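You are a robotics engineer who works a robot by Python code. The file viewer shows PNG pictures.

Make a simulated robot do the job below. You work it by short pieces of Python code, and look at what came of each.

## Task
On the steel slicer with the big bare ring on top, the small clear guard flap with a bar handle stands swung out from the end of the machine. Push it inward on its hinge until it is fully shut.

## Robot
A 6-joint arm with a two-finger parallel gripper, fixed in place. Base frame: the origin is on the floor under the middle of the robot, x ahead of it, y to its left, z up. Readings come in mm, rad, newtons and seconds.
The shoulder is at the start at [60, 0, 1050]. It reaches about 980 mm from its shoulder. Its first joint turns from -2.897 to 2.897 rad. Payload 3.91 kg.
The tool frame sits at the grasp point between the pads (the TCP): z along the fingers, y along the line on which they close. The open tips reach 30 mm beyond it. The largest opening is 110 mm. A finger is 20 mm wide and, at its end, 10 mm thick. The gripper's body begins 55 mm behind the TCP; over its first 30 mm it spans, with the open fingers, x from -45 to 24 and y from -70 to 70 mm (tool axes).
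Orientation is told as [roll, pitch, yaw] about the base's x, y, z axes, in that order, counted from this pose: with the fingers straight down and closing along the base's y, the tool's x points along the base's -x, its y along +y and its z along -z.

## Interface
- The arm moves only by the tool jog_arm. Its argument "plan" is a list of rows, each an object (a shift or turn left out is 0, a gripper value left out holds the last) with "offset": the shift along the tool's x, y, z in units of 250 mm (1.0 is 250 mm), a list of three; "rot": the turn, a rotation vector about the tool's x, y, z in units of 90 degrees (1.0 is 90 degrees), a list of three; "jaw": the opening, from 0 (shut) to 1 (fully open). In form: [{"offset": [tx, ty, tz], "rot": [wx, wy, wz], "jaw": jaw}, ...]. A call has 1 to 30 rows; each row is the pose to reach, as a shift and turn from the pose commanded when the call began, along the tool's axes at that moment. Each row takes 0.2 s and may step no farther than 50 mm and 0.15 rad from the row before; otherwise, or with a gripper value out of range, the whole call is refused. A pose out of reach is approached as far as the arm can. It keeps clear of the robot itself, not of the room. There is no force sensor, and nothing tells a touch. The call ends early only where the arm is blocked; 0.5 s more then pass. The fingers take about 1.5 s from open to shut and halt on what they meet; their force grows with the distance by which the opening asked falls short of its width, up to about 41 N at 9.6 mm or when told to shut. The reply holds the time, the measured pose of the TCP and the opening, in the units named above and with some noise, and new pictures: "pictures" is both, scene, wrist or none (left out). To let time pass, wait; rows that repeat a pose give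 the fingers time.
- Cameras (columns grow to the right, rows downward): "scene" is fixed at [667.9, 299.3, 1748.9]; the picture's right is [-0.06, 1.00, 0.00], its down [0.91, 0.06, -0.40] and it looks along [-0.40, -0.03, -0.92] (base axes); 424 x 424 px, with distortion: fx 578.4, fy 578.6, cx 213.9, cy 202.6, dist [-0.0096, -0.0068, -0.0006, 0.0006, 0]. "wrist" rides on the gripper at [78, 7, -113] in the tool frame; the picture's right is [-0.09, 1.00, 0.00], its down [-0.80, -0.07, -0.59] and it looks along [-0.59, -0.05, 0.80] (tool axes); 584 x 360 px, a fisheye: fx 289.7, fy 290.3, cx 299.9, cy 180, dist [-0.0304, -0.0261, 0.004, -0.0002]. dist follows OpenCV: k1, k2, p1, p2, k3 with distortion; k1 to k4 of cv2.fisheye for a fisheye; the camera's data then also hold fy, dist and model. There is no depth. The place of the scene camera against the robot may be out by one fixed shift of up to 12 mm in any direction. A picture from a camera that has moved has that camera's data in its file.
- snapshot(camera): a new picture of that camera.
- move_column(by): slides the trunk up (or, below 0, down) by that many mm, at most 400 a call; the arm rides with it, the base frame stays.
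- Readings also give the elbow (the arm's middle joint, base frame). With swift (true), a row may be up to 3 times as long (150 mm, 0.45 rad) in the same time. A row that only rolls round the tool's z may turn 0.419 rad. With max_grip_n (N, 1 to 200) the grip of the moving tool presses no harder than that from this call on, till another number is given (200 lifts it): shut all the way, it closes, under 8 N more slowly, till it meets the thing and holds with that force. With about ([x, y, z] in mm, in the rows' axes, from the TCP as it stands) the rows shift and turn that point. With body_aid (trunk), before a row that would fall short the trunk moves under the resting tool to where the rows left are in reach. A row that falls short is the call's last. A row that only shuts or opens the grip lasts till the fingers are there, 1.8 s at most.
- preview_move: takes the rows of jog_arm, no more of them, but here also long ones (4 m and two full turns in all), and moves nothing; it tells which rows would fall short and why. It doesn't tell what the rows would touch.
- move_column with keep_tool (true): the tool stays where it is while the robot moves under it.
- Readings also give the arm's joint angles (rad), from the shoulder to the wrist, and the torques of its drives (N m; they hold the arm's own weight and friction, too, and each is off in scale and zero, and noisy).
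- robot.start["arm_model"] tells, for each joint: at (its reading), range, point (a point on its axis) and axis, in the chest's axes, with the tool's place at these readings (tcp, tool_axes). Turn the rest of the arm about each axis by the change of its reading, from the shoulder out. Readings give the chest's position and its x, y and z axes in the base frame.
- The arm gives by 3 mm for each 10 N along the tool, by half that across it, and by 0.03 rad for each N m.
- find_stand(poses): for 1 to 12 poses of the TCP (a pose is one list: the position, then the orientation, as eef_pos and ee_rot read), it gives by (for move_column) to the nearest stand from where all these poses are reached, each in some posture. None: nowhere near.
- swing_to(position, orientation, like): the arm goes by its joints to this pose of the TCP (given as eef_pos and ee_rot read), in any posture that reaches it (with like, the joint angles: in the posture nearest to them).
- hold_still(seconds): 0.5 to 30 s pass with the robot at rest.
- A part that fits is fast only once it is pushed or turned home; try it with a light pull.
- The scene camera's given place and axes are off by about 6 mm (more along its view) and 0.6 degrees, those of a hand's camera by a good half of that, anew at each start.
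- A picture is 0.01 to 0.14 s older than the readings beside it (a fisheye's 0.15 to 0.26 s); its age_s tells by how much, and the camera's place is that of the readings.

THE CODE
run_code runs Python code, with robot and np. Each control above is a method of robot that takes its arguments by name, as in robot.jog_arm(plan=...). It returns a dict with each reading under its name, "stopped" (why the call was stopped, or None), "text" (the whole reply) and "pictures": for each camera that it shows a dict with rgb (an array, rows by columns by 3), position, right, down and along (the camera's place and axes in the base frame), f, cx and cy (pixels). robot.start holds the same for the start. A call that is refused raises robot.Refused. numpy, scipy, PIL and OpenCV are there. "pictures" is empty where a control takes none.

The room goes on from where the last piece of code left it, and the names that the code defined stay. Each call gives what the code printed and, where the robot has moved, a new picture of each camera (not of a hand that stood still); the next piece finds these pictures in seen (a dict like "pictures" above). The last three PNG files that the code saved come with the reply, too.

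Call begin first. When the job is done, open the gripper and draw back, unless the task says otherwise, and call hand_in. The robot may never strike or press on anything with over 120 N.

Request:
begin()

```text
The code runs in /workdir/runs/start0.
t: 0.0
eef_pos: [341.7, 301.4, 1198.3]
ee_rot: [0.001, 0.0, 0.001]
finger_gap: 109.9
joint angles: [-0.817, 0.016, 0.0, 1.782, 0.0, 1.344, 0.819]
joint torques: [-0.26, -11.47, -0.17, -8.58, 0.0, -0.02, 0.02]
elbow: [89.0, 29.8, 1451.0]
trunk travel left (down, up): [-475.0, 135.0]
chest position: [0.2, 1.5, 1049.6]
chest axes: [[1.0, -0.0003, 0.0], [0.0003, 1.0, -0.0001], [0.0, 0.0001, 1.0]]
at 0 s; pictures: scene, wrist
```

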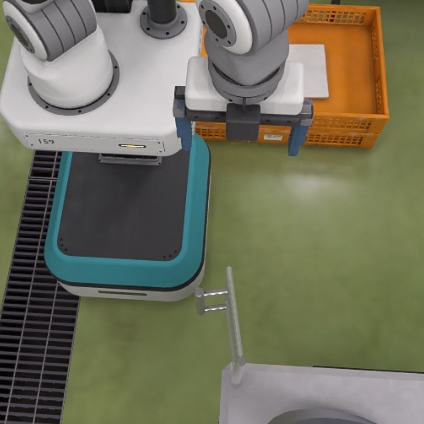

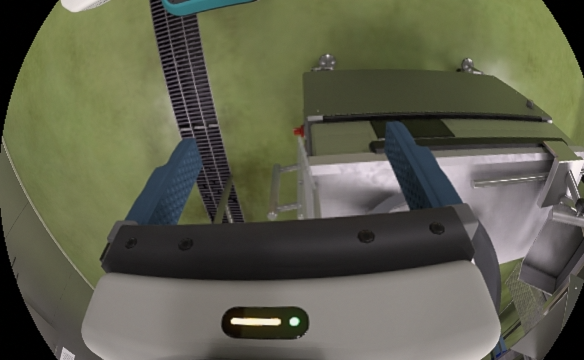

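```python
from PIL import Image
import cv2, json
S=robot.start
for k,v in S.items():
    if k not in('pictures',): print(k,v)
for c,p in S['pictures'].items():
    print(c,{k:v for k,v in p.items() if k!='rgb'})
def save(p,name,sc=2,crop=None):
    im=Image.fromarray(np.asarray(p['rgb']).astype(np.uint8))
    if crop: im=im.crop(crop)
    im=im.resize((int(im.width*sc),int(im.height*sc)),Image.BICUBIC); im.save(name)
save(S['pictures']['scene'],'s.png',4,(150,220,424,424))
save(S['pictures']['wrist'],'w.png',2.4)
```

```text
stopped None
text t: 0.0
eef_pos: [341.7, 301.4, 1198.3]
ee_rot: [0.001, 0.0, 0.001]
finger_gap: 109.9
joint angles: [-0.817, 0.016, 0.0, 1.782, 0.0, 1.344, 0.819]
joint torques: [-0.26, -11.47, -0.17, -8.58, 0.0, -0.02, 0.02]
elbow: [89.0, 29.8, 1451.0]
trunk travel left (down, up): [-475.0, 135.0]
chest position: [0.2, 1.5, 1049.6]
chest axes: [[1.0, -0.0003, 0.0], [0.0003, 1.0, -0.0001], [0.0, 0.0001, 1.0]]
t 0.0
eef_pos [341.7, 301.4, 1198.3]
ee_rot [0.001, 0.0, 0.001]
finger_gap 109.9
joint angles [-0.817, 0.016, 0.0, 1.782, 0.0, 1.344, 0.819]
joint torques [-0.26, -11.47, -0.17, -8.58, 0.0, -0.02, 0.02]
elbow [89.0, 29.8, 1451.0]
trunk travel left (down, up) [-475.0, 135.0]
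chest position [0.2, 1.5, 1049.6]
chest axes [[1.0, -0.0003, 0.0], [0.0003, 1.0, -0.0001], [0.0, 0.0001, 1.0]]
arm_model {'at': [-0.81734, 0.01484, 0.0, 1.7825, -0.00017, 1.34408, 0.81769], 'range': [[-2.86234, 2.86234], [-1.46608, 2.05949], [0.0, 0.0], [0.03491, 2.56563], [-2.86234, 2.86234], [-2.00713, 2.00713], [-3.00197, 3.00197]], 'point': [[60.0, 0.0, -159.8], [60.0, -0.1, 0.2], [61.2, 1.2, 120.1], [89.9, 31.8, 399.6], [174.6, 122.2, 409.8], [342.4, 301.0, 353.3], [342.4, 301.0, 283.3]], 'axis': [[0.0, 0.0001, -1.0], [-0.7294, 0.6841, 0.0], [0.0, 0.0, 0.0], [-0.7294, 0.6841, 0.0], [0.6666, 0.7107, -0.2247], [-0.7294, 0.6841, -0.0001], [0.0002, 0.0, -1.0]], 'slides': [False, False, False, False, False, False, False], 'tcp': [342.4, 301.0, 148.3], 'tool_axes': [[-1.0, 0.0003, -0.0002], [0.0003, 1.0, 0.0], [0.0002, 0.0, -1.0]]}
scene {'position': array([ 667.9,  299.3, 1748.9]), 'right': array([-0.0629,  0.998 ,  0.    ]), 'down': array([ 0.9146,  0.0577, -0.4003]), 'along': array([-0.3995, -0.0252, -0.9164]), 'f': 578.4, 'cx': 213.9, 'cy': 202.6, 'fy': 578.6, 'dist': array([-0.0096, -0.0068, -0.0006,  0.0006,  0.    ]), 'model': 'radial', 'age_s': 0.101}
wrist {'position': array([ 264.3,  309.2, 1309.6]), 'right': array([ 8.97e-02,  9.96e-01, -9.00e-04]), 'down': array([ 0.8002, -0.0715,  0.5956]), 'along': array([ 0.593 , -0.0541, -0.8033]), 'f': 289.7, 'cx': 299.9, 'cy': 180.0, 'fy': 290.3, 'dist': array([-0.0304, -0.0261,  0.004 , -0.0002]), 'model': 'fisheye', 'age_s': 0.231}
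at 0 s; pictures: s.png, w.png
```

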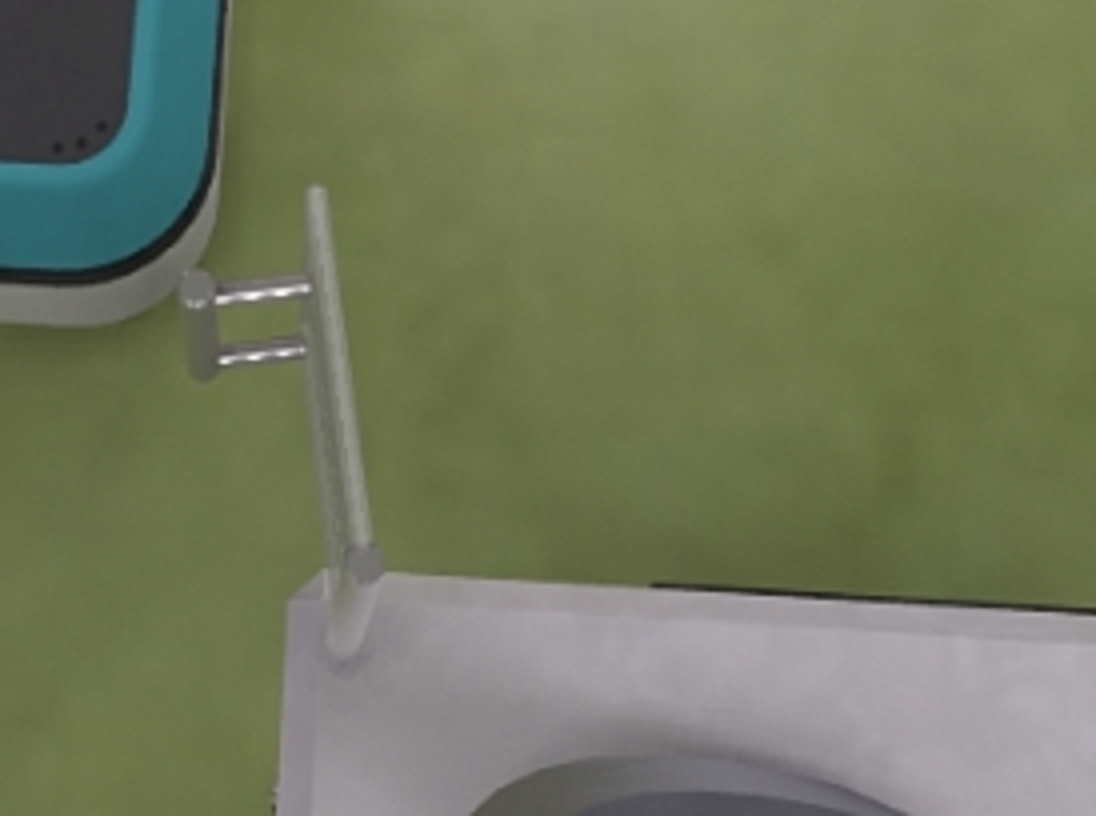

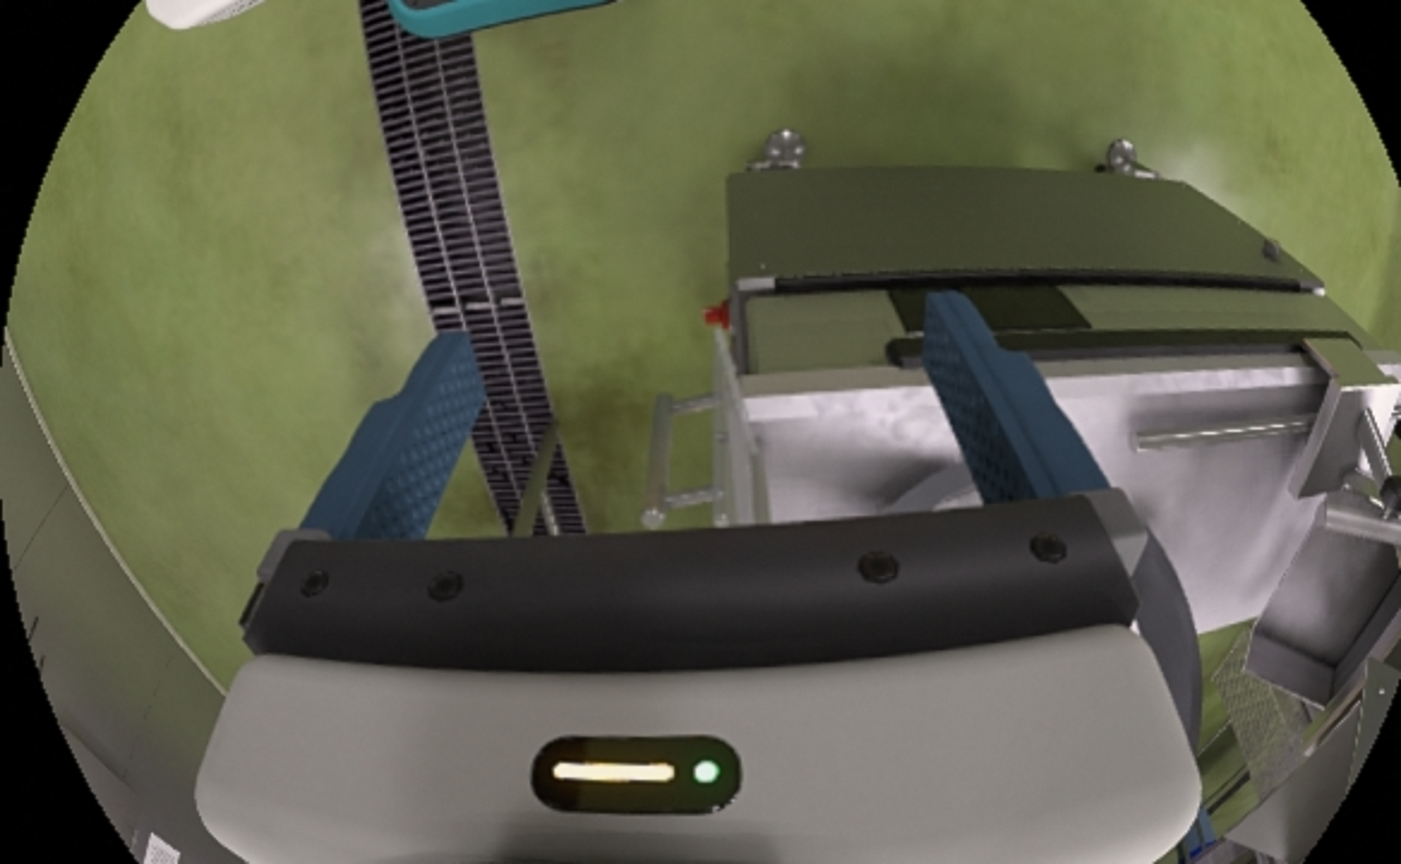

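```python
from scipy.spatial.transform import Rotation as Rot
def ray(p,u,v):
    K=np.array([[p['f'],0,p['cx']],[0,p['fy'],p['cy']],[0,0,1.]])
    pt=np.array([[[u,v]]],float)
    if p['model']=='fisheye': n=cv2.fisheye.undistortPoints(pt,K,np.array(p['dist'],float))[0,0]
    else: n=cv2.undistortPoints(pt,K,np.array(p['dist'],float))[0,0]
    d=n[0]*np.array(p['right'])+n[1]*np.array(p['down'])+np.array(p['along'])
    return np.array(p['position'],float),d/np.linalg.norm(d)
def proj(p,X):
    X=np.atleast_2d(X).astype(float)-p['position']
    c=np.stack([X@p['right'],X@p['down'],X@p['along']],1)
    K=np.array([[p['f'],0,p['cx']],[0,p['fy'],p['cy']],[0,0,1.]])
    if p['model']=='fisheye': r,_=cv2.fisheye.projectPoints(c[:,None,:],np.zeros(3),np.zeros(3),K,np.array(p['dist'],float))
    else: r,_=cv2.projectPoints(c[:,None,:],np.zeros(3),np.zeros(3),K,np.array(p['dist'],float))
    return r[:,0]
def tri(obs):
    A=np.zeros((3,3));b=np.zeros(3);R=[ray(*o) for o in obs]
    for o,d in R:
        M=np.eye(3)-np.outer(d,d);A+=M;b+=M@o
    X=np.linalg.solve(A,b)
    return X.round(1),[round(float(np.linalg.norm(np.cross(X-o,d))),1) for o,d in R]
def atz(p,u,v,z):
    o,d=ray(p,u,v);return (o+d*(z-o[2])/d[2]).round(1)
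s0=S['pictures']['scene'];w0=S['pictures']['wrist']
def sc(x,y):return (150+(x+.5)/4-.5,220+(y+.5)/4-.5)
def wc(x,y):return ((x+.5)/2.4-.5,(y+.5)/2.4-.5)
print('handle top',tri([(s0,*sc(198,288)),(w0,*wc(653,518))]))
print('handle bot',tri([(s0,*sc(205,365)),(w0,*wc(662,400))]))
print('top corner',tri([(s0,*sc(325,572)),(w0,*wc(738,376))]))
print('top corner2',tri([(s0,*sc(318,606)),(w0,*wc(745,396))]))
```

```text
handle top (array([ 488.5,  263.5, 1070.7]), [6.8, 6.8])
handle bot (array([488.5, 262.3, 970.4]), [8.1, 8.1])
top corner (array([540.2, 306.9, 867.1]), [9.7, 9.7])
top corner2 (array([553.8, 307.9, 873.9]), [6.6, 6.6])
at 0 s; pictures: none, as the robot has not moved
```

```python
R0=np.diag([-1.,1,-1])
def Rof(rpy): return Rot.from_euler('xyz',rpy).as_matrix()@R0
cur={'p':np.array(S['eef_pos'],float),'R':Rof(S['ee_rot'])}
last=S
def rows_for(poses,jaw=None):
    rows=[]
    for p,R in poses:
        r={'offset':list(cur['R'].T@(np.array(p)-cur['p'])/250),'rot':list(Rot.from_matrix(cur['R'].T@R).as_rotvec()/(np.pi/2))}
        if jaw is not None:r['jaw']=jaw
        rows.append(r)
    return rows
def show(r):
    print({k:r[k] for k in('t','eef_pos','ee_rot','finger_gap','stopped','joint angles','joint torques','elbow')})
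def run(poses,jaw=None,pictures='both',**kw):
    global last
    r=robot.jog_arm(plan=rows_for(poses,jaw),pictures=pictures,**kw)
    last=r
    if r['stopped']:
        cur['p']=np.array(r['eef_pos'],float);cur['R']=Rof(r['ee_rot']);print(r['text'])
    else:
        cur['p']=np.array(poses[-1][0],float);cur['R']=poses[-1][1]
    show(r);return r
def line(p,rpy=None,step=25,astep=0.08):
    p=np.array(p,float);R=cur['R'] if rpy is None else Rof(rpy)
    rv=Rot.from_matrix(cur['R'].T@R).as_rotvec()
    n=int(max(1,np.ceil(np.linalg.norm(p-cur['p'])/step),np.ceil(np.linalg.norm(rv)/astep)))
    return [(cur['p']+(p-cur['p'])*i/n,cur['R']@Rot.from_rotvec(rv*i/n).as_matrix()) for i in range(1,n+1)]
def go(p,rpy=None,jaw=None,step=25,astep=0.08,**kw):
    return run(line(p,rpy,step,astep),jaw,**kw)
def snap(c):
    r=robot.snapshot(camera=c);return r['pictures'][c]
print(robot.preview_move(plan=rows_for(line([400,301,1230],[0,-0.5,0])))['text'])
r=go([400,301,1230],[0,-0.5,0])
robot.hold_still(seconds=0.5)
w1=snap('wrist');save(w1,'w.png',2.4)
```

```text
every row is in reach
{'t': 1.9, 'eef_pos': [401.7, 300.7, 1229.6], 'ee_rot': [-0.002, -0.503, -0.001], 'finger_gap': 109.9, 'stopped': None, 'joint angles': [-0.892, -0.052, 0.0, 1.838, -0.442, 1.068, 1.052], 'joint torques': [-0.5, -9.93, 0.2, -9.13, -0.47, -0.39, 0.11], 'elbow': [71.4, 12.8, 1451.9]}
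at 2 s; pictures: scene, wrist, w.png
```

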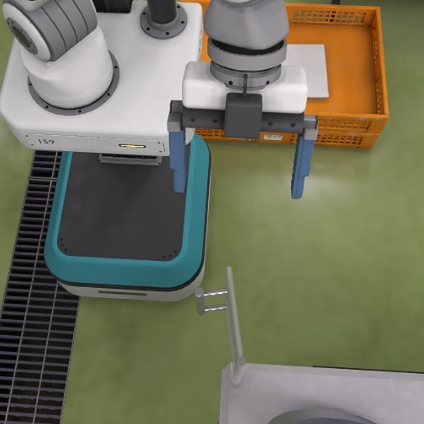

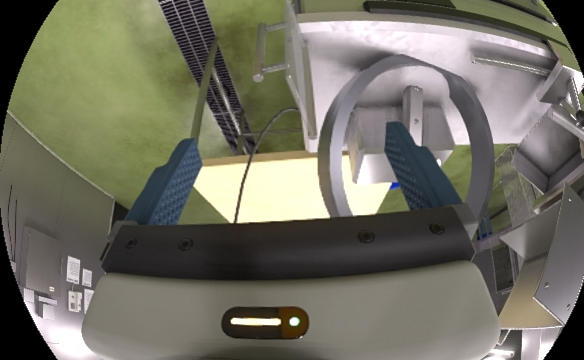

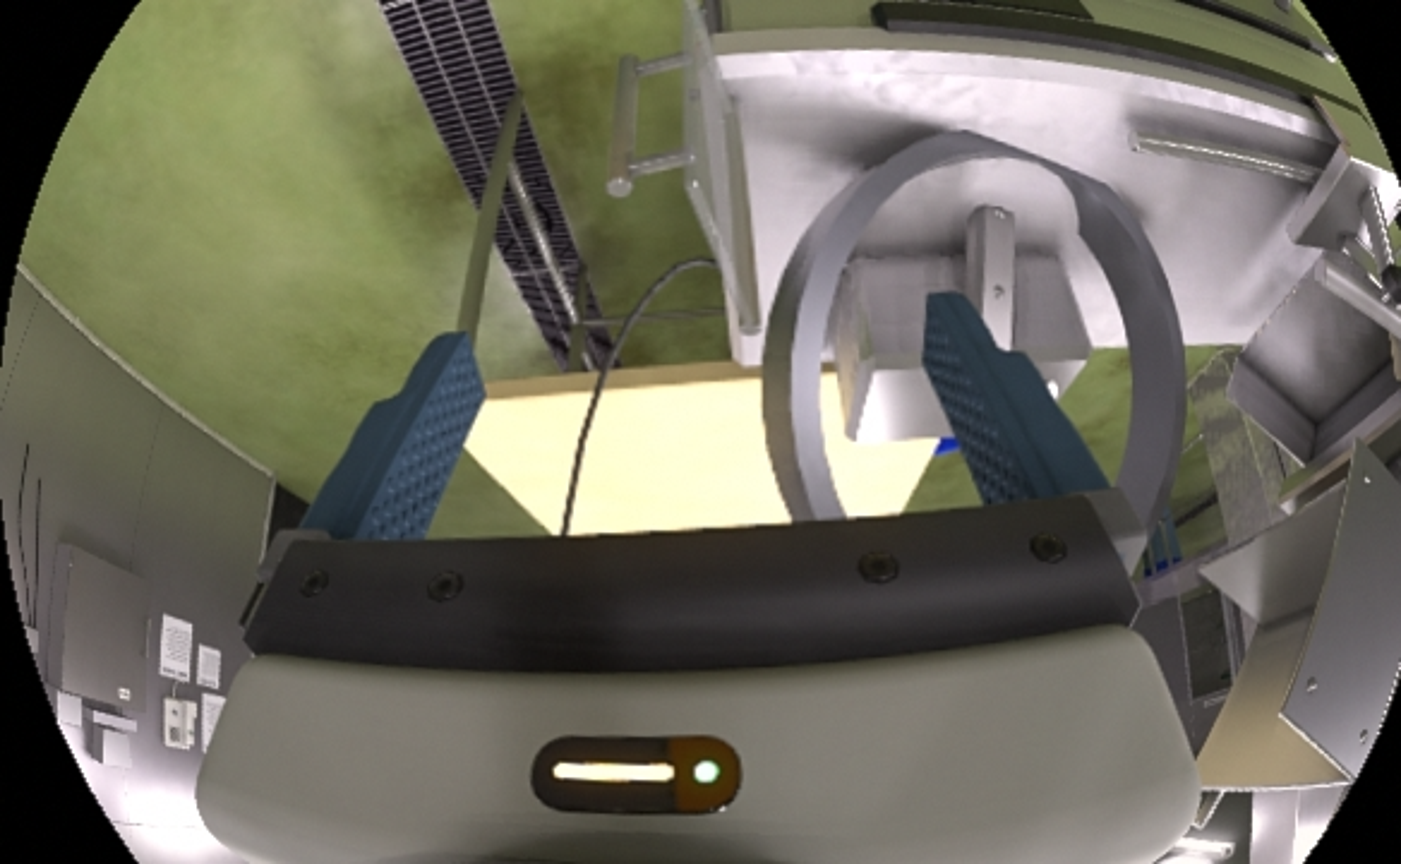

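```python
r=go([370,430,1230],[0,-0.25,0],pictures='none')
robot.hold_still(seconds=0.6)
w2=snap('wrist');save(w2,'w2.png',2.4)
r=go([400,150,1230],[0,-0.2,0.3],pictures='none')
robot.hold_still(seconds=0.6)
w3=snap('wrist');save(w3,'w3.png',2.4)
```

```text
{'t': 4.1, 'eef_pos': [371.1, 429.2, 1227.8], 'ee_rot': [-0.003, -0.25, -0.006], 'finger_gap': 109.9, 'stopped': None, 'joint angles': [-1.026, 0.237, 0.0, 1.44, -0.222, 1.34, 1.068], 'joint torques': [0.37, -16.78, 0.27, -8.6, -0.1, -0.23, 0.02], 'elbow': [128.9, 111.9, 1430.5]}
{'t': 7.5, 'eef_pos': [400.3, 148.3, 1229.6], 'ee_rot': [0.003, -0.203, 0.297], 'finger_gap': 109.9, 'stopped': None, 'joint angles': [-0.428, -0.195, 0.0, 1.922, -0.026, 1.215, 0.138], 'joint torques': [-0.71, -6.77, 0.38, -9.35, -0.09, -0.17, 0.06], 'elbow': [24.9, -17.4, 1451.1]}
at 8 s; pictures: scene, wrist, w2.png, w3.png
```

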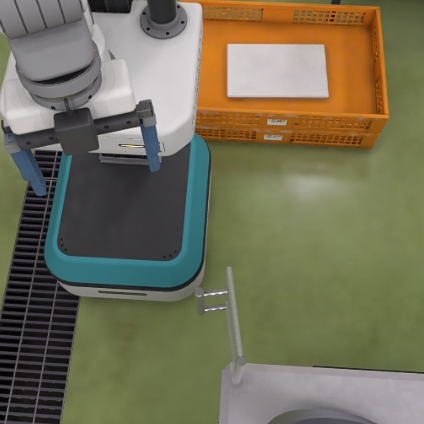

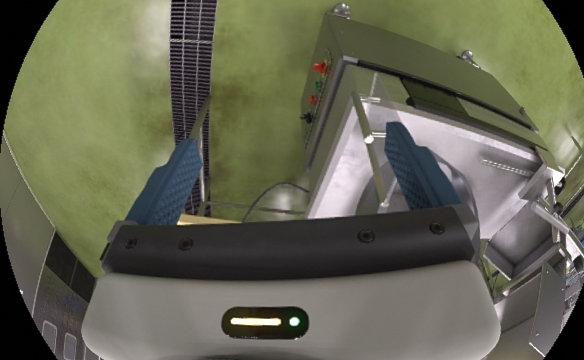

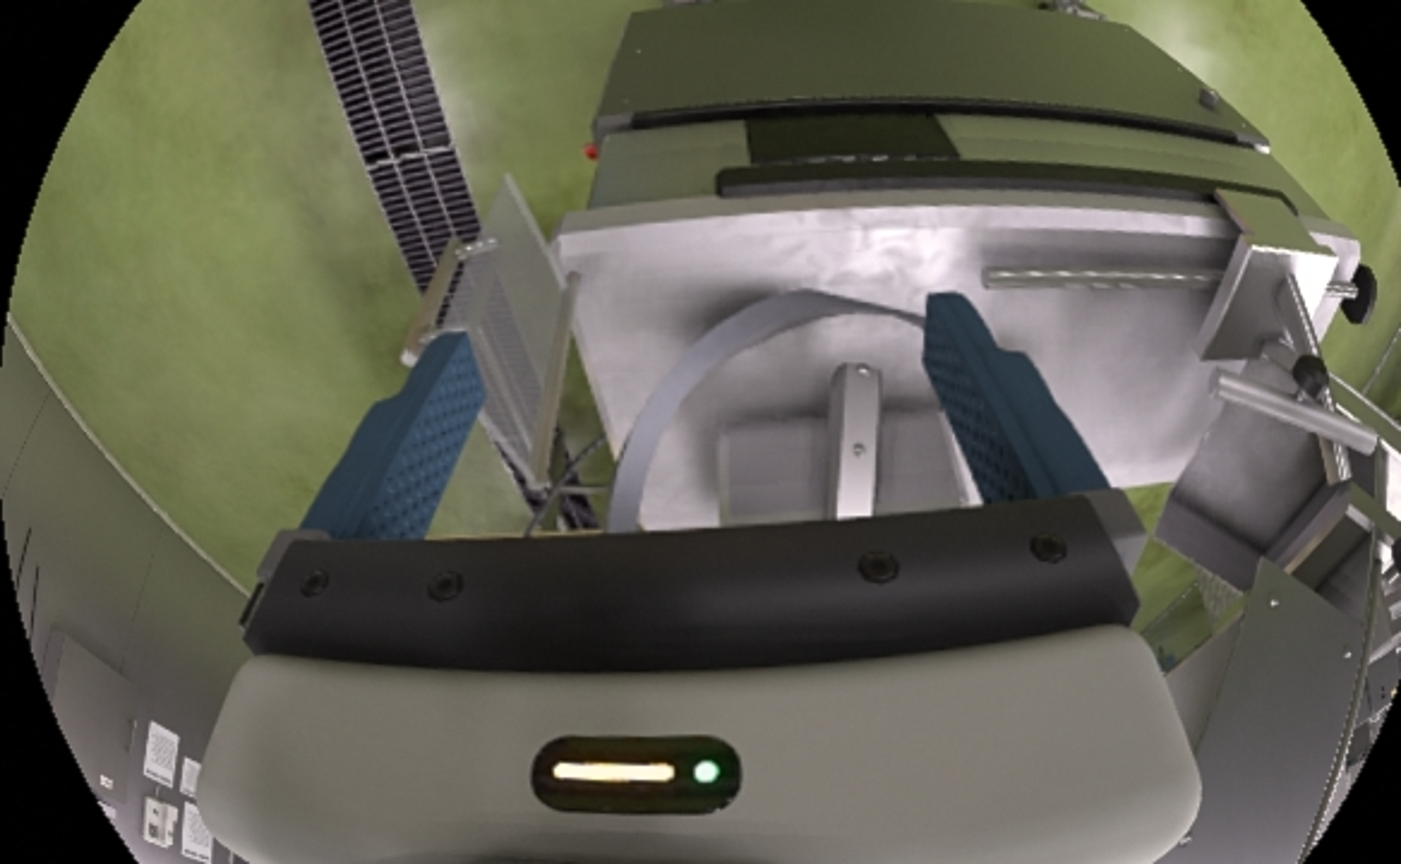

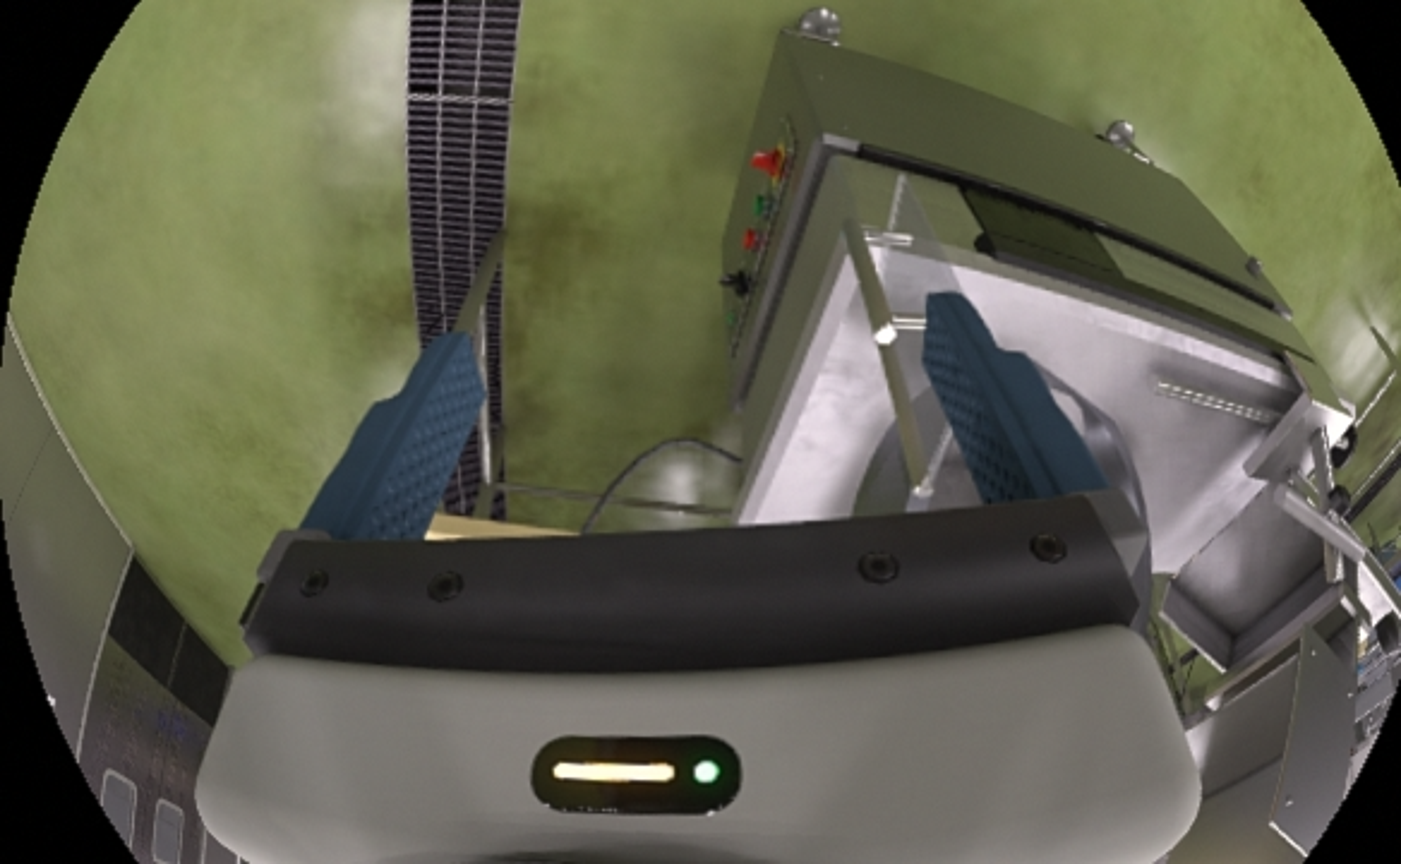

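```python
print('handle top',tri([(w0,*wc(653,518)),(w1,*wc(619,186)),(w2,*wc(408,358)),(w3,*wc(884,335))]))
print(' with scene',tri([(s0,*sc(198,288)),(w0,*wc(653,518)),(w1,*wc(619,186)),(w2,*wc(408,358)),(w3,*wc(884,335))]))
print('handle bot',tri([(w0,*wc(662,398)),(w1,*wc(629,58)),(w2,*wc(457,240)),(w3,*wc(851,222))]))
print('post top',tri([(w1,*wc(750,328)),(w2,*wc(538,487)),(w3,*wc(922,492))]))
print(' with scene',tri([(s0,*sc(364,563)),(w1,*wc(750,328)),(w2,*wc(538,487)),(w3,*wc(922,492))]))
print('post bot',tri([(w1,*wc(733,100)),(w2,*wc(575,276)),(w0,*wc(758,440))]))
print(' with scene',tri([(s0,*sc(343,645)),(w1,*wc(733,100)),(w2,*wc(575,276)),(w0,*wc(758,440))]))
print('flap free bottom',tri([(w0,*wc(718,330)),(w2,*wc(508,175)),(w3,*wc(902,175))]))
print('flap free top',tri([(s0,*sc(316,190)),(w1,*wc(692,187))]))
save(w1,'a.png',6,(230,0,360,160));save(w2,'b.png',6,(150,60,280,230));save(w3,'c.png',6,(320,50,450,220))
```

```text
handle top (array([ 492.5,  254.3, 1067.9]), [2.0, 0.5, 1.2, 1.4])
 with scene (array([ 489.9,  258.1, 1070.5]), [12.1, 2.1, 3.3, 2.8, 5.6])
handle bot (array([491.5, 253.9, 963.1]), [0.8, 0.3, 0.8, 0.8])
post top (array([ 578.2,  307.1, 1094.3]), [1.2, 1.4, 0.4])
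 with scene (array([ 573.3,  311.1, 1097.6]), [11.7, 4.7, 2.3, 6.0])
post bot (array([570.8, 308.5, 910. ]), [0.7, 1.3, 2.0])
 with scene (array([570.1, 312.3, 911.6]), [11.0, 4.0, 3.5, 4.4])
flap free bottom (array([468.1, 288.6, 927.6]), [0.8, 0.9, 0.2])
flap free top (array([ 465.6,  296.5, 1100.7]), [7.3, 7.3])
at 8 s; pictures: a.png, b.png, c.png
```

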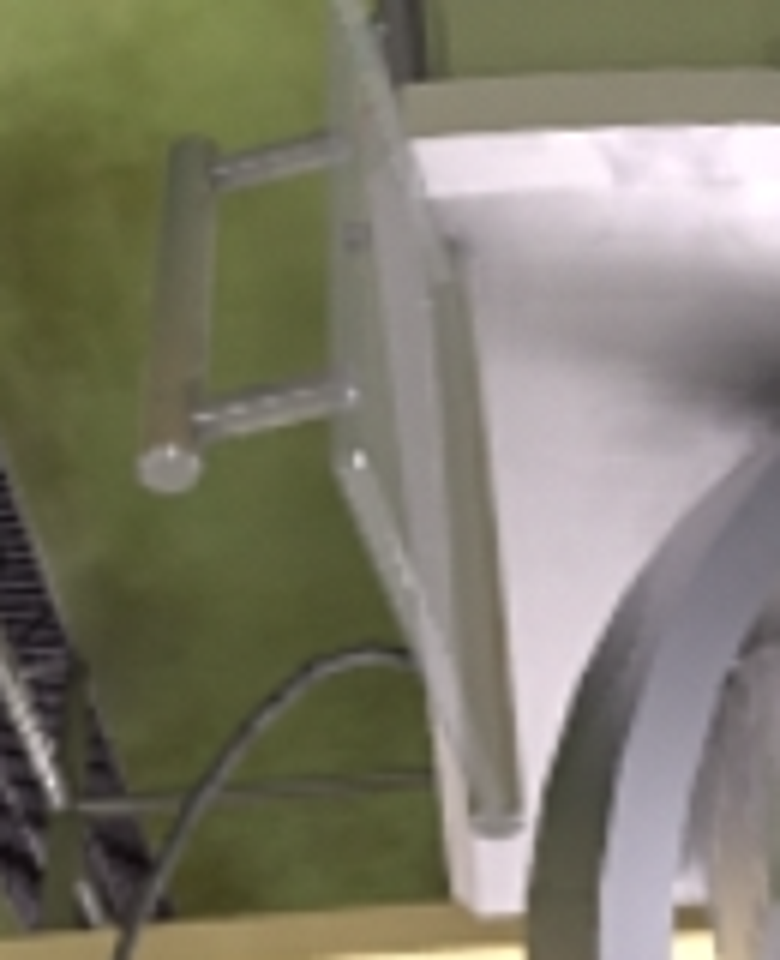

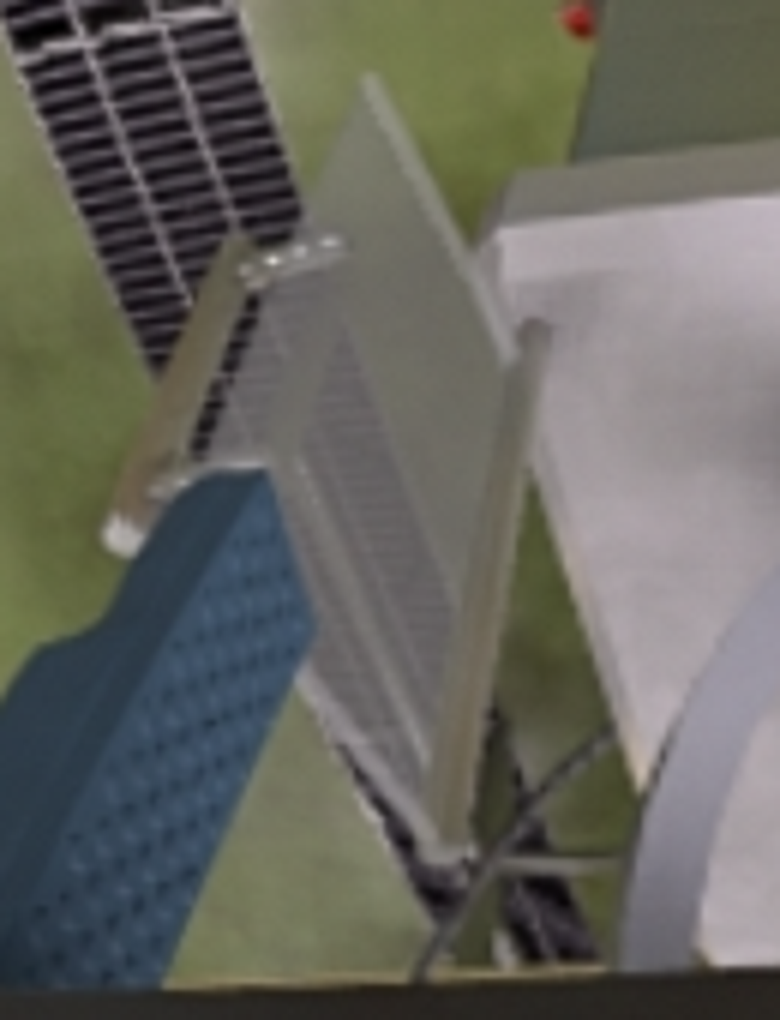

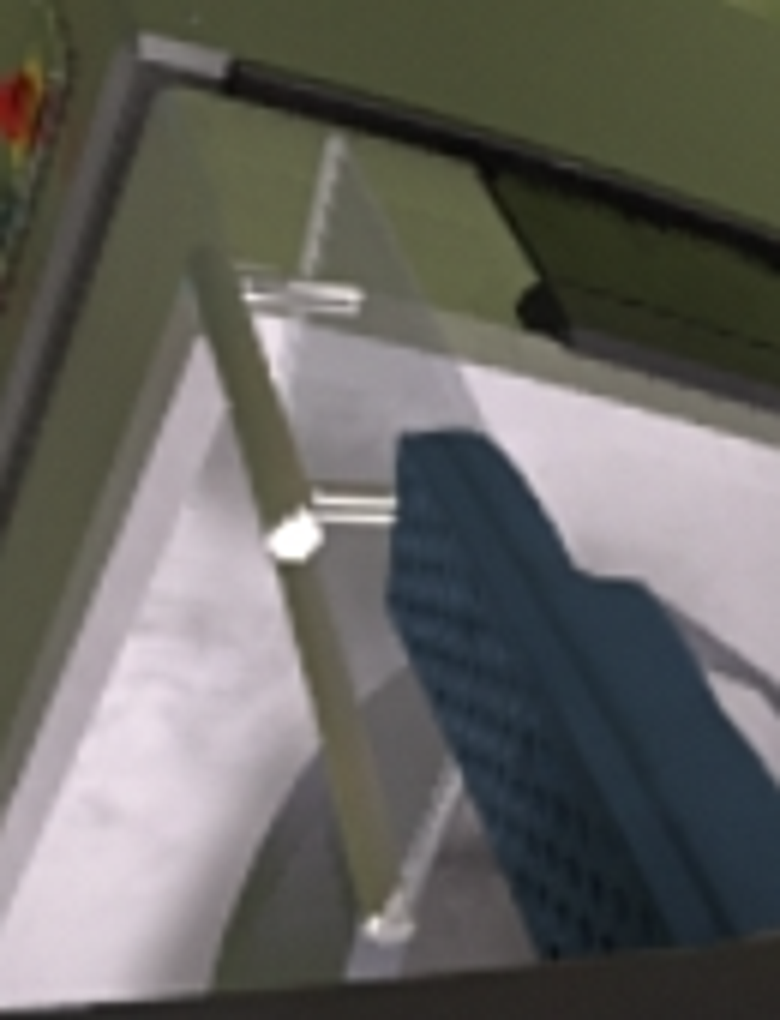

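```python
print('rod end',tri([(w0,*wc(1138,443)),(w1,*wc(1135,143)),(w2,*wc(986,277)),(w3,*wc(1158,388))]))
print('deck corner',tri([(w0,*wc(745,396)),(w1,*wc(716,55)),(w2,*wc(559,236))]))
for u,v in [(559,236),(700,216),(860,207),(1000,209),(1200,222)]: print(atz(w2,*wc(u,v),915))
for u,v in [(318,606),(700,623),(1090,642)]: print('scene',atz(s0,*sc(u,v),915))
print('bar screw1',tri([(w1,*wc(999,214)),(w2,*wc(864,371))]))
print('bar screw2',tri([(w1,*wc(998,291)),(w2,*wc(859,450))]))
r=go([330,400,1200],[0,-0.75,0],pictures='none')
robot.hold_still(seconds=0.6)
w4=snap('wrist');save(w4,'w4.png',2.4)
```

```text
rod end (array([587.4, 615.5, 929.2]), [2.1, 2.0, 1.3, 1.5])
deck corner (array([541.4, 300.8, 895.9]), [2.3, 0.8, 2.1])
[531.4 306.5 915. ]
[528.4 407.1 915. ]
[529.7 517.5 915. ]
[533.3 622.6 915. ]
[536.3 816.4 915. ]
scene [559.4 313.7 915. ]
scene [556.9 446.8 915. ]
scene [555.  582.1 915. ]
bar screw1 (array([709.8, 531.6, 901.2]), [0.4, 0.4])
bar screw2 (array([737.8, 519.2, 965.2]), [0.3, 0.3])
{'t': 10.7, 'eef_pos': [330.8, 401.0, 1199.7], 'ee_rot': [0.004, -0.754, -0.009], 'finger_gap': 109.9, 'stopped': None, 'joint angles': [-1.257, 0.061, 0.0, 1.874, -0.82, 1.096, 1.614], 'joint torques': [0.17, -12.31, 0.21, -8.48, -0.59, -0.08, -0.05], 'elbow': [77.9, 61.1, 1447.7]}
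at 11 s; pictures: scene, wrist, w4.png
```

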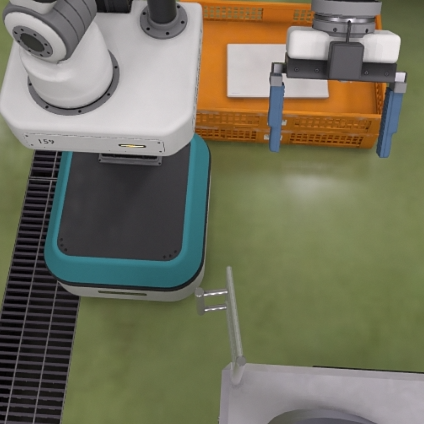

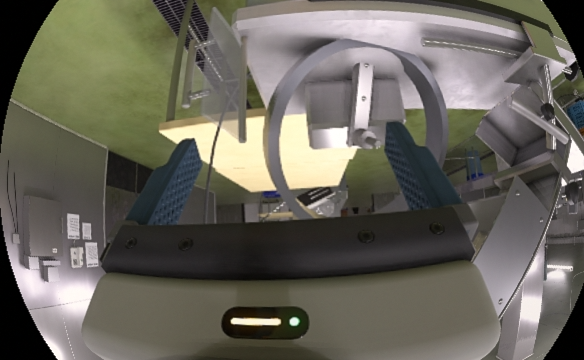

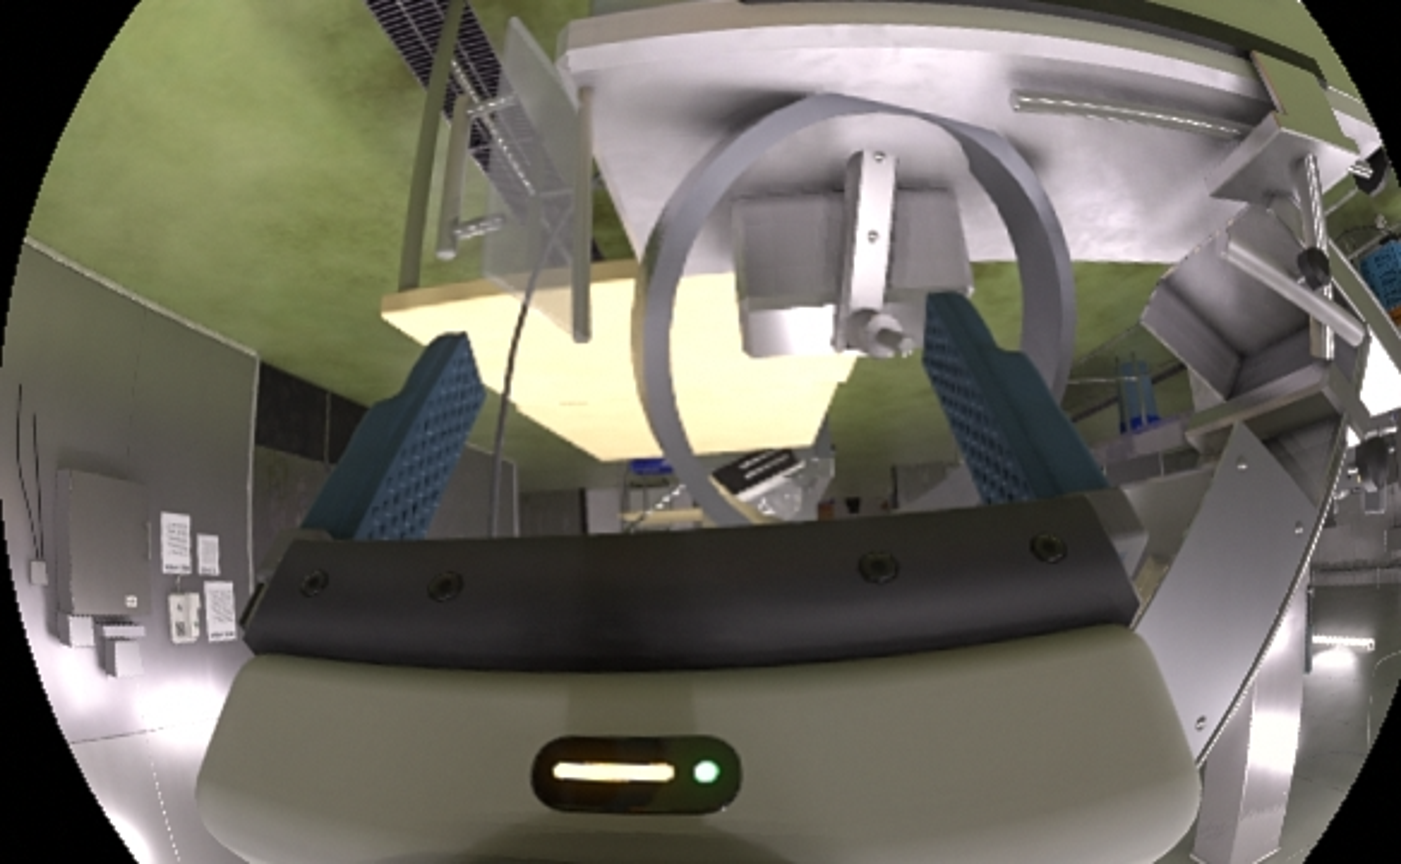

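```python
print('post top',tri([(w1,*wc(750,328)),(w2,*wc(538,487)),(w3,*wc(922,492)),(w4,*wc(582,338))]))
print('post bot',tri([(w1,*wc(733,100)),(w2,*wc(575,276)),(w0,*wc(758,440)),(w4,*wc(586,91))]))
print('flap free bottom',tri([(w0,*wc(718,330)),(w2,*wc(508,175)),(w3,*wc(902,175)),(w4,*wc(514,18))]))
print('flap free top',tri([(w4,*wc(486,274)),(w1,*wc(692,187))]))
print('handle top',tri([(w0,*wc(653,518)),(w1,*wc(619,186)),(w2,*wc(408,358)),(w3,*wc(884,335)),(w4,*wc(446,256))]))
from scipy.optimize import least_squares
obs=[(w4,[(668,340),(690,245),(760,160),(860,115),(700,470),(675,410)]),(w1,[(820,400),(830,310),(870,220),(950,165),(830,480)]),(w2,[(640,520),(660,445),(720,375),(800,328)])]
obs2=[(w4,[(633,330),(660,220),(730,135),(820,95),(660,460),(1075,310),(1050,200)]),(w1,[(765,400),(790,270),(860,175),(950,133),(790,515),(1187,380),(1160,255)]),(w2,[(610,520),(630,440),(700,345),(790,293)])]
def circ(x):
    c=x[:3];R=Rot.from_euler('yz',x[3:5]).as_matrix();t=np.linspace(0,2*np.pi,1500)
    return c+x[5]*(np.outer(np.cos(t),R[:,1])+np.outer(np.sin(t),R[:,2]))
for O in (obs,obs2):
    def res(x):
        P=circ(x);out=[]
        for p,pts in O:
            q=proj(p,P)
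            for a in pts: out.append(np.min(np.linalg.norm(q-np.array(wc(*a)),axis=1)))
        return out
    f=least_squares(res,[680,500,1060,0.2,0,150],diff_step=1e-3,x_scale=[10,10,10,.05,.05,10]);print(f.x.round(2),np.round(f.fun,1))
```

```text
post top (array([ 578.5,  307.2, 1093.9]), [1.1, 1.5, 0.5, 0.4])
post bot (array([569.3, 308.8, 912.2]), [0.7, 1.2, 2.2, 0.7])
flap free bottom (array([468.2, 288.8, 927.9]), [1.0, 0.7, 0.6, 1.0])
flap free top (array([ 471.4,  288.7, 1094.6]), [0.2, 0.2])
handle top (array([ 492.3,  254.6, 1068.7]), [2.2, 0.9, 1.0, 1.4, 1.8])
[6.64920e+02 5.26830e+02 1.09216e+03 2.40000e-01 9.00000e-02 1.81500e+02] [0.3 0.8 0.3 0.6 0.5 0.2 1.5 2.2 1.  0.8 1.7 0.2 1.5 0.8 1.8]
[ 7.47680e+02  5.17620e+02  1.05505e+03  5.90000e-01 -2.30000e-01
  2.08260e+02] [0.7 0.2 0.5 0.8 2.  0.6 0.8 0.3 0.5 0.7 0.6 0.5 0.4 0.3 2.4 1.5 0.6 1.6]
at 11 s; pictures: none, as the robot has not moved
```

```python
H=np.array([577.,307.5]);TIP=np.array([-10.,0,30]);PITCH=-0.52
def pose(th,gap=0,z=1072,r=72):
    t=np.radians(th);e=np.array([np.cos(t),np.sin(t)]);n=np.array([np.sin(t),-np.cos(t)])
    C=np.r_[H+r*e-(3+gap)*n,z];R=Rof([0,PITCH,t-np.pi/2])
    return C-R@TIP,R
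p,R=pose(190,15,1150);print(p)
allp=[(p,R),pose(190,15)]+[pose(a) for a in range(190,79,-10)]
print(robot.preview_move(plan=rows_for(allp))['text'])
r=go([400,280,1230],[0,-0.52,0.4],jaw=0,pictures='none')
r=go(p,[0,PITCH,np.radians(100)],jaw=0)
```

```text
[ 513.31493109  254.04449873 1171.06577401]
every row is in reach
{'t': 12.9, 'eef_pos': [400.3, 279.6, 1230.5], 'ee_rot': [0.002, -0.52, 0.395], 'finger_gap': 0.1, 'stopped': None, 'joint angles': [-0.773, -0.159, 0.0, 1.946, -0.239, 0.878, 0.487], 'joint torques': [-0.49, -7.55, 0.32, -9.32, -0.21, -0.46, 0.04], 'elbow': [40.4, -16.8, 1450.4]}
{'t': 16.7, 'eef_pos': [513.4, 253.1, 1171.9], 'ee_rot': [0.003, -0.519, 1.746], 'finger_gap': 0.1, 'stopped': None, 'joint angles': [-0.316, 0.244, 0.0, 1.644, 0.548, 1.23, -1.613], 'joint torques': [-0.5, -15.51, 0.0, -9.38, 0.5, 0.0, 0.04], 'elbow': [185.7, 39.9, 1427.9]}
at 17 s; pictures: scene, wrist
```

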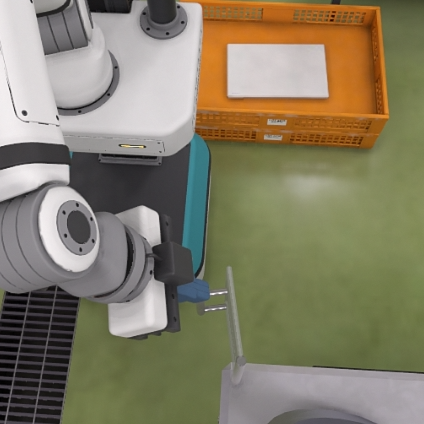

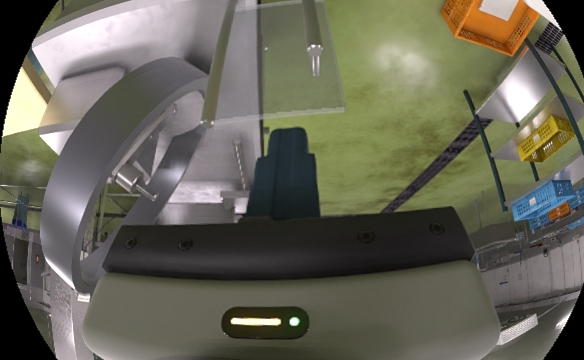

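```python
robot.hold_still(seconds=0.5)
w5=snap('wrist')
def overlay(p,pts,name,s=2.4,crop=None):
    im=np.ascontiguousarray(np.asarray(p['rgb']).astype(np.uint8))
    im=cv2.resize(im,None,fx=s,fy=s,interpolation=cv2.INTER_CUBIC)
    for q in proj(p,pts): cv2.circle(im,(int((q[0]+.5)*s),int((q[1]+.5)*s)),2,(255,0,0),-1)
    im=Image.fromarray(im)
    if crop: im=im.crop([int(c*s) for c in crop])
    im.save(name)
pts=np.array([[578.5,307.2,1094],[471.4,288.7,1094.6],[492.3,254.6,1068.7],[468.2,288.8,928]])
overlay(w5,np.r_[pts,circ(np.array([665,527,1092,.24,.09,181]))[::30]],'o.png')
```

```text
at 17 s; pictures: scene, wrist, o.png
```

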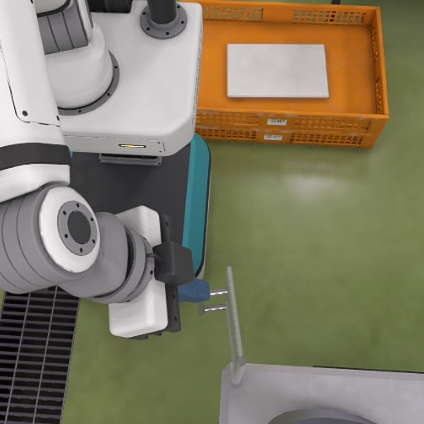

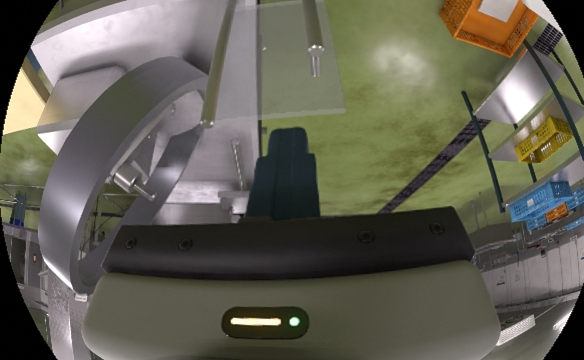

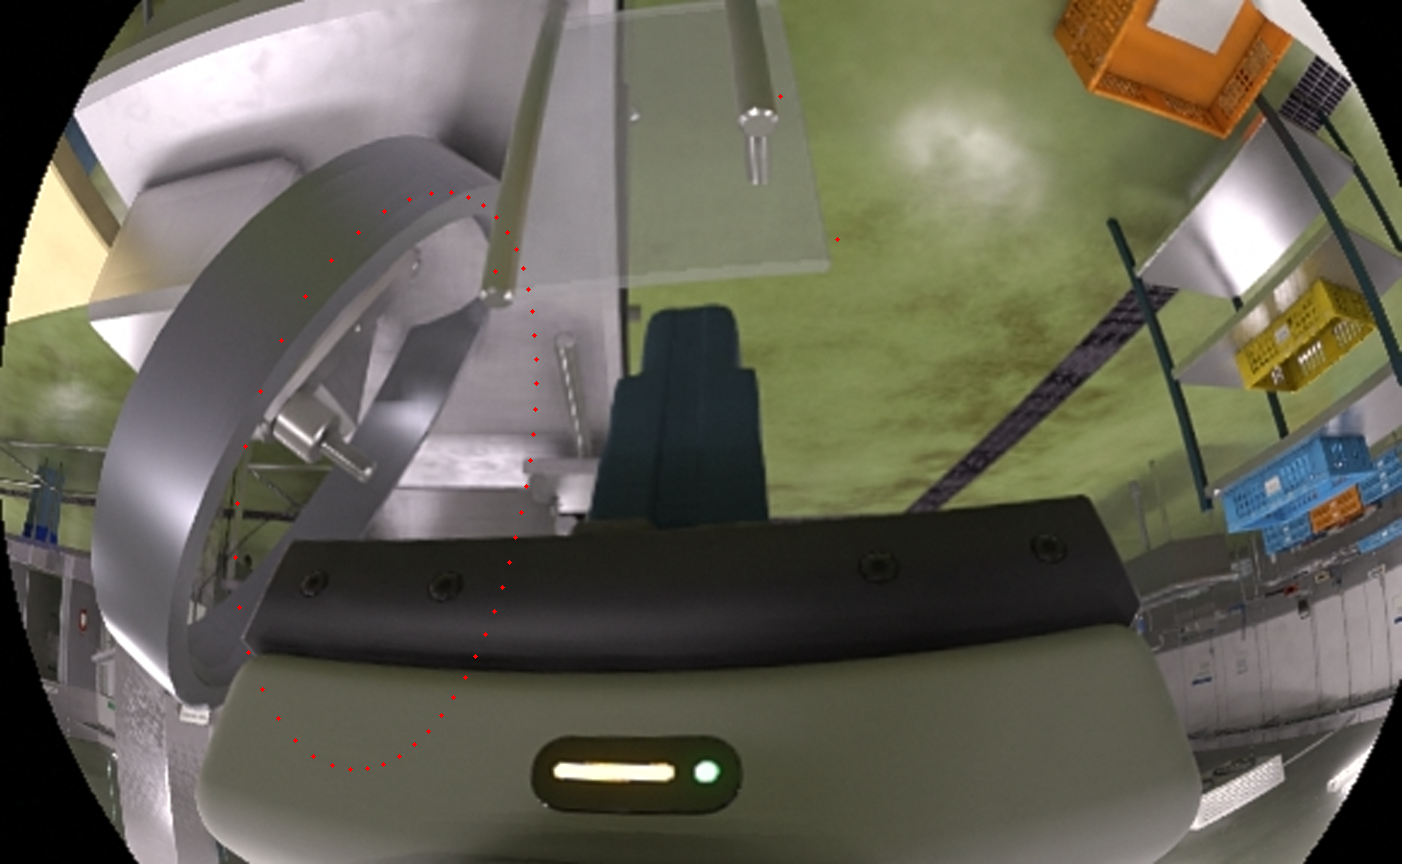

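```python
O={'post':[(w1,(750,328)),(w2,(538,487)),(w3,(922,492)),(w4,(582,338)),(w5,(497,297))],
'ftop':[(w4,(486,274)),(w1,(692,187)),(w5,(829,266))],
'htop':[(w0,(653,518)),(w1,(619,186)),(w2,(408,358)),(w3,(884,335)),(w4,(446,256)),(w5,(758,121))],
'fbot':[(w0,(718,330)),(w2,(508,175)),(w3,(902,175)),(w4,(514,18))],
'rod':[(w0,(1138,443)),(w1,(1135,143)),(w2,(986,277)),(w3,(1158,388)),(w4,(1016,100)),(w5,(565,340))],
'scr':[(w1,(999,214)),(w2,(864,371)),(w4,(879,157)),(w5,(415,264))],
'scr2':[(w1,(998,291)),(w2,(859,450)),(w4,(873,236)),(w5,(358,328))]}
def corr(p,x):
    q=dict(p);B=np.stack([p['right'],p['down'],p['along']],1)
    q['position']=p['position']+B@x[:3];B2=B@Rot.from_rotvec(x[3:6]).as_matrix()
    q['right'],q['down'],q['along']=B2.T;return q
X0=np.concatenate([tri([(p,*wc(*a)) for p,a in o])[0] for o in O.values()])
def res(x):
    out=list(x[:3]/3)+list(x[3:6]/0.006)
    for i,o in enumerate(O.values()):
        for p,a in o: out+=list((proj(corr(p,x),x[6+3*i:9+3*i])[0]-wc(*a))/1.0)
    return out
f=least_squares(res,np.r_[np.zeros(6),X0],x_scale=np.r_[1,1,1,.002,.002,.002,np.ones(len(X0))])
cx=f.x[:6];print(cx.round(4),np.std(f.fun[6:]))
for i,k in enumerate(O):print(k,f.x[6+3*i:9+3*i].round(1))
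print(np.round(f.fun,1))
Rm=Rof(last['ee_rot']);pm=np.array(last['eef_pos'])
tp=np.array([pm+Rm@np.array(a) for a in [(10,-10,30),(10,10,30),(-10,-10,30),(-10,10,30)]])
print((proj(w5,tp)+.5)*2.4,(proj(corr(w5,cx),tp)+.5)*2.4)
```

```text
[ 6.2494e+00 -1.9605e+00 -3.2141e+00 -3.3000e-03  2.0000e-04  2.2000e-03] 0.6109655992330901
post [ 573.7  314.1 1096.3]
ftop [ 465.9  296.1 1096.9]
htop [ 490.7  261.2 1068.6]
fbot [466.5 295.6 927.8]
rod [591.1 627.1 923.6]
scr [705.7 537.8 904. ]
scr2 [735.6 526.2 967.3]
[ 2.1 -0.7 -1.1 -0.6  0.   0.4  0.7  0.7 -0.4 -1.5  0.8  0.  -0.4  1.2
 -0.4 -0.6 -0.6  1.   0.6 -0.7 -0.3 -0.2 -0.7  0.6  0.4  1.   1.2 -0.3
  0.6  0.  -0.6 -0.7  0.4 -0.4  0.  -0.1  0.3 -0.6 -0.   0.9 -0.6 -0.1
 -0.8  0.   0.2 -1.   0.8  0.4 -1.5 -0.8  0.2  0.7  0.3  0.9  0.1 -0.6
 -0.1 -0.4 -0.1  0.4 -0.4  0.3  0.2  0.2  0.2 -0.4 -0.2  0.5  0.  -0.3]
[[677.84453717 308.43834014]
 [766.16268578 301.17156174]
 [688.12194506 382.75174427]
 [771.07099276 376.33206586]] [[651.23842607 317.3658161 ]
 [737.64821346 309.66984536]
 [663.08380257 389.57562195]
 [744.3142906  382.99190963]]
at 17 s; pictures: none, as the robot has not moved
```

```python
H=np.array([573.7,314.1])
def pose(th,gap=0,z=1076,r=70):
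    t=np.radians(th);e=np.array([np.cos(t),np.sin(t)]);n=np.array([np.sin(t),-np.cos(t)])
    C=np.r_[H+r*e-(3+gap)*n,z];R=Rof([0,PITCH,t-np.pi/2])
    return C-R@TIP,R
p,R=pose(190,10,1130);go(p,step=12,pictures='none')
p,R=pose(190,10);r=go(p,step=8)
```

```text
{'t': 17.9, 'eef_pos': [512.8, 265.1, 1149.7], 'ee_rot': [0.003, -0.517, 1.745], 'finger_gap': 0.1, 'stopped': None, 'joint angles': [-0.337, 0.26, 0.0, 1.679, 0.559, 1.175, -1.62], 'joint torques': [-0.89, -16.13, 0.25, -8.48, 0.55, -0.09, 0.08], 'elbow': [193.0, 45.7, 1426.5]}
{'t': 19.7, 'eef_pos': [512.5, 265.6, 1096.3], 'ee_rot': [0.003, -0.517, 1.745], 'finger_gap': 0.1, 'stopped': None, 'joint angles': [-0.339, 0.305, 0.0, 1.768, 0.593, 1.061, -1.7], 'joint torques': [-0.1, -16.81, 0.12, -8.12, 0.48, 0.04, 0.03], 'elbow': [208.4, 51.2, 1422.0]}
at 20 s; pictures: scene, wrist
```

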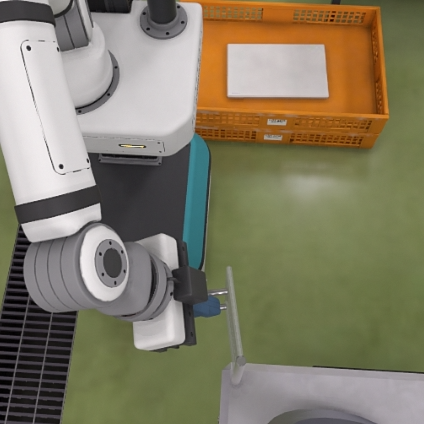

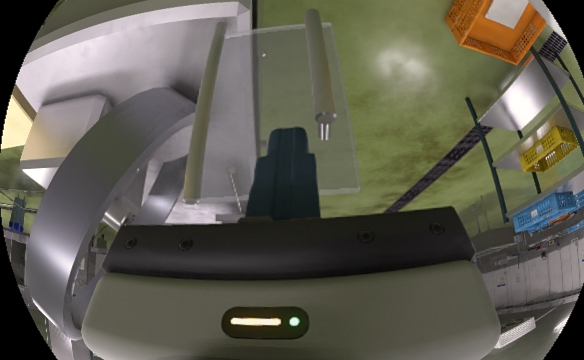

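```python
def rep(r):
    print('err',(np.array(r['eef_pos'])-cur['p']).round(1),'rot err',Rot.from_matrix(Rof(r['ee_rot'])@cur['R'].T).as_rotvec().round(3))
ps=[pose(190,g) for g in (8,6,4,2,0)]+[pose(a) for a in np.arange(188,159,-2)]
r=run(ps);rep(r)
```

```text
{'t': 24.1, 'eef_pos': [500.8, 312.0, 1095.5], 'ee_rot': [0.003, -0.521, 1.221], 'finger_gap': 0.1, 'stopped': None, 'joint angles': [-0.49, 0.216, 0.0, 1.895, 0.543, 0.703, -1.093], 'joint torques': [0.23, -14.85, 0.17, -8.95, 0.4, -0.34, -0.01], 'elbow': [169.2, 59.1, 1432.7]}
err [ 2.  -1.1 -1.6] rot err [0.002 0.002 0.001]
at 24 s; pictures: scene, wrist
```

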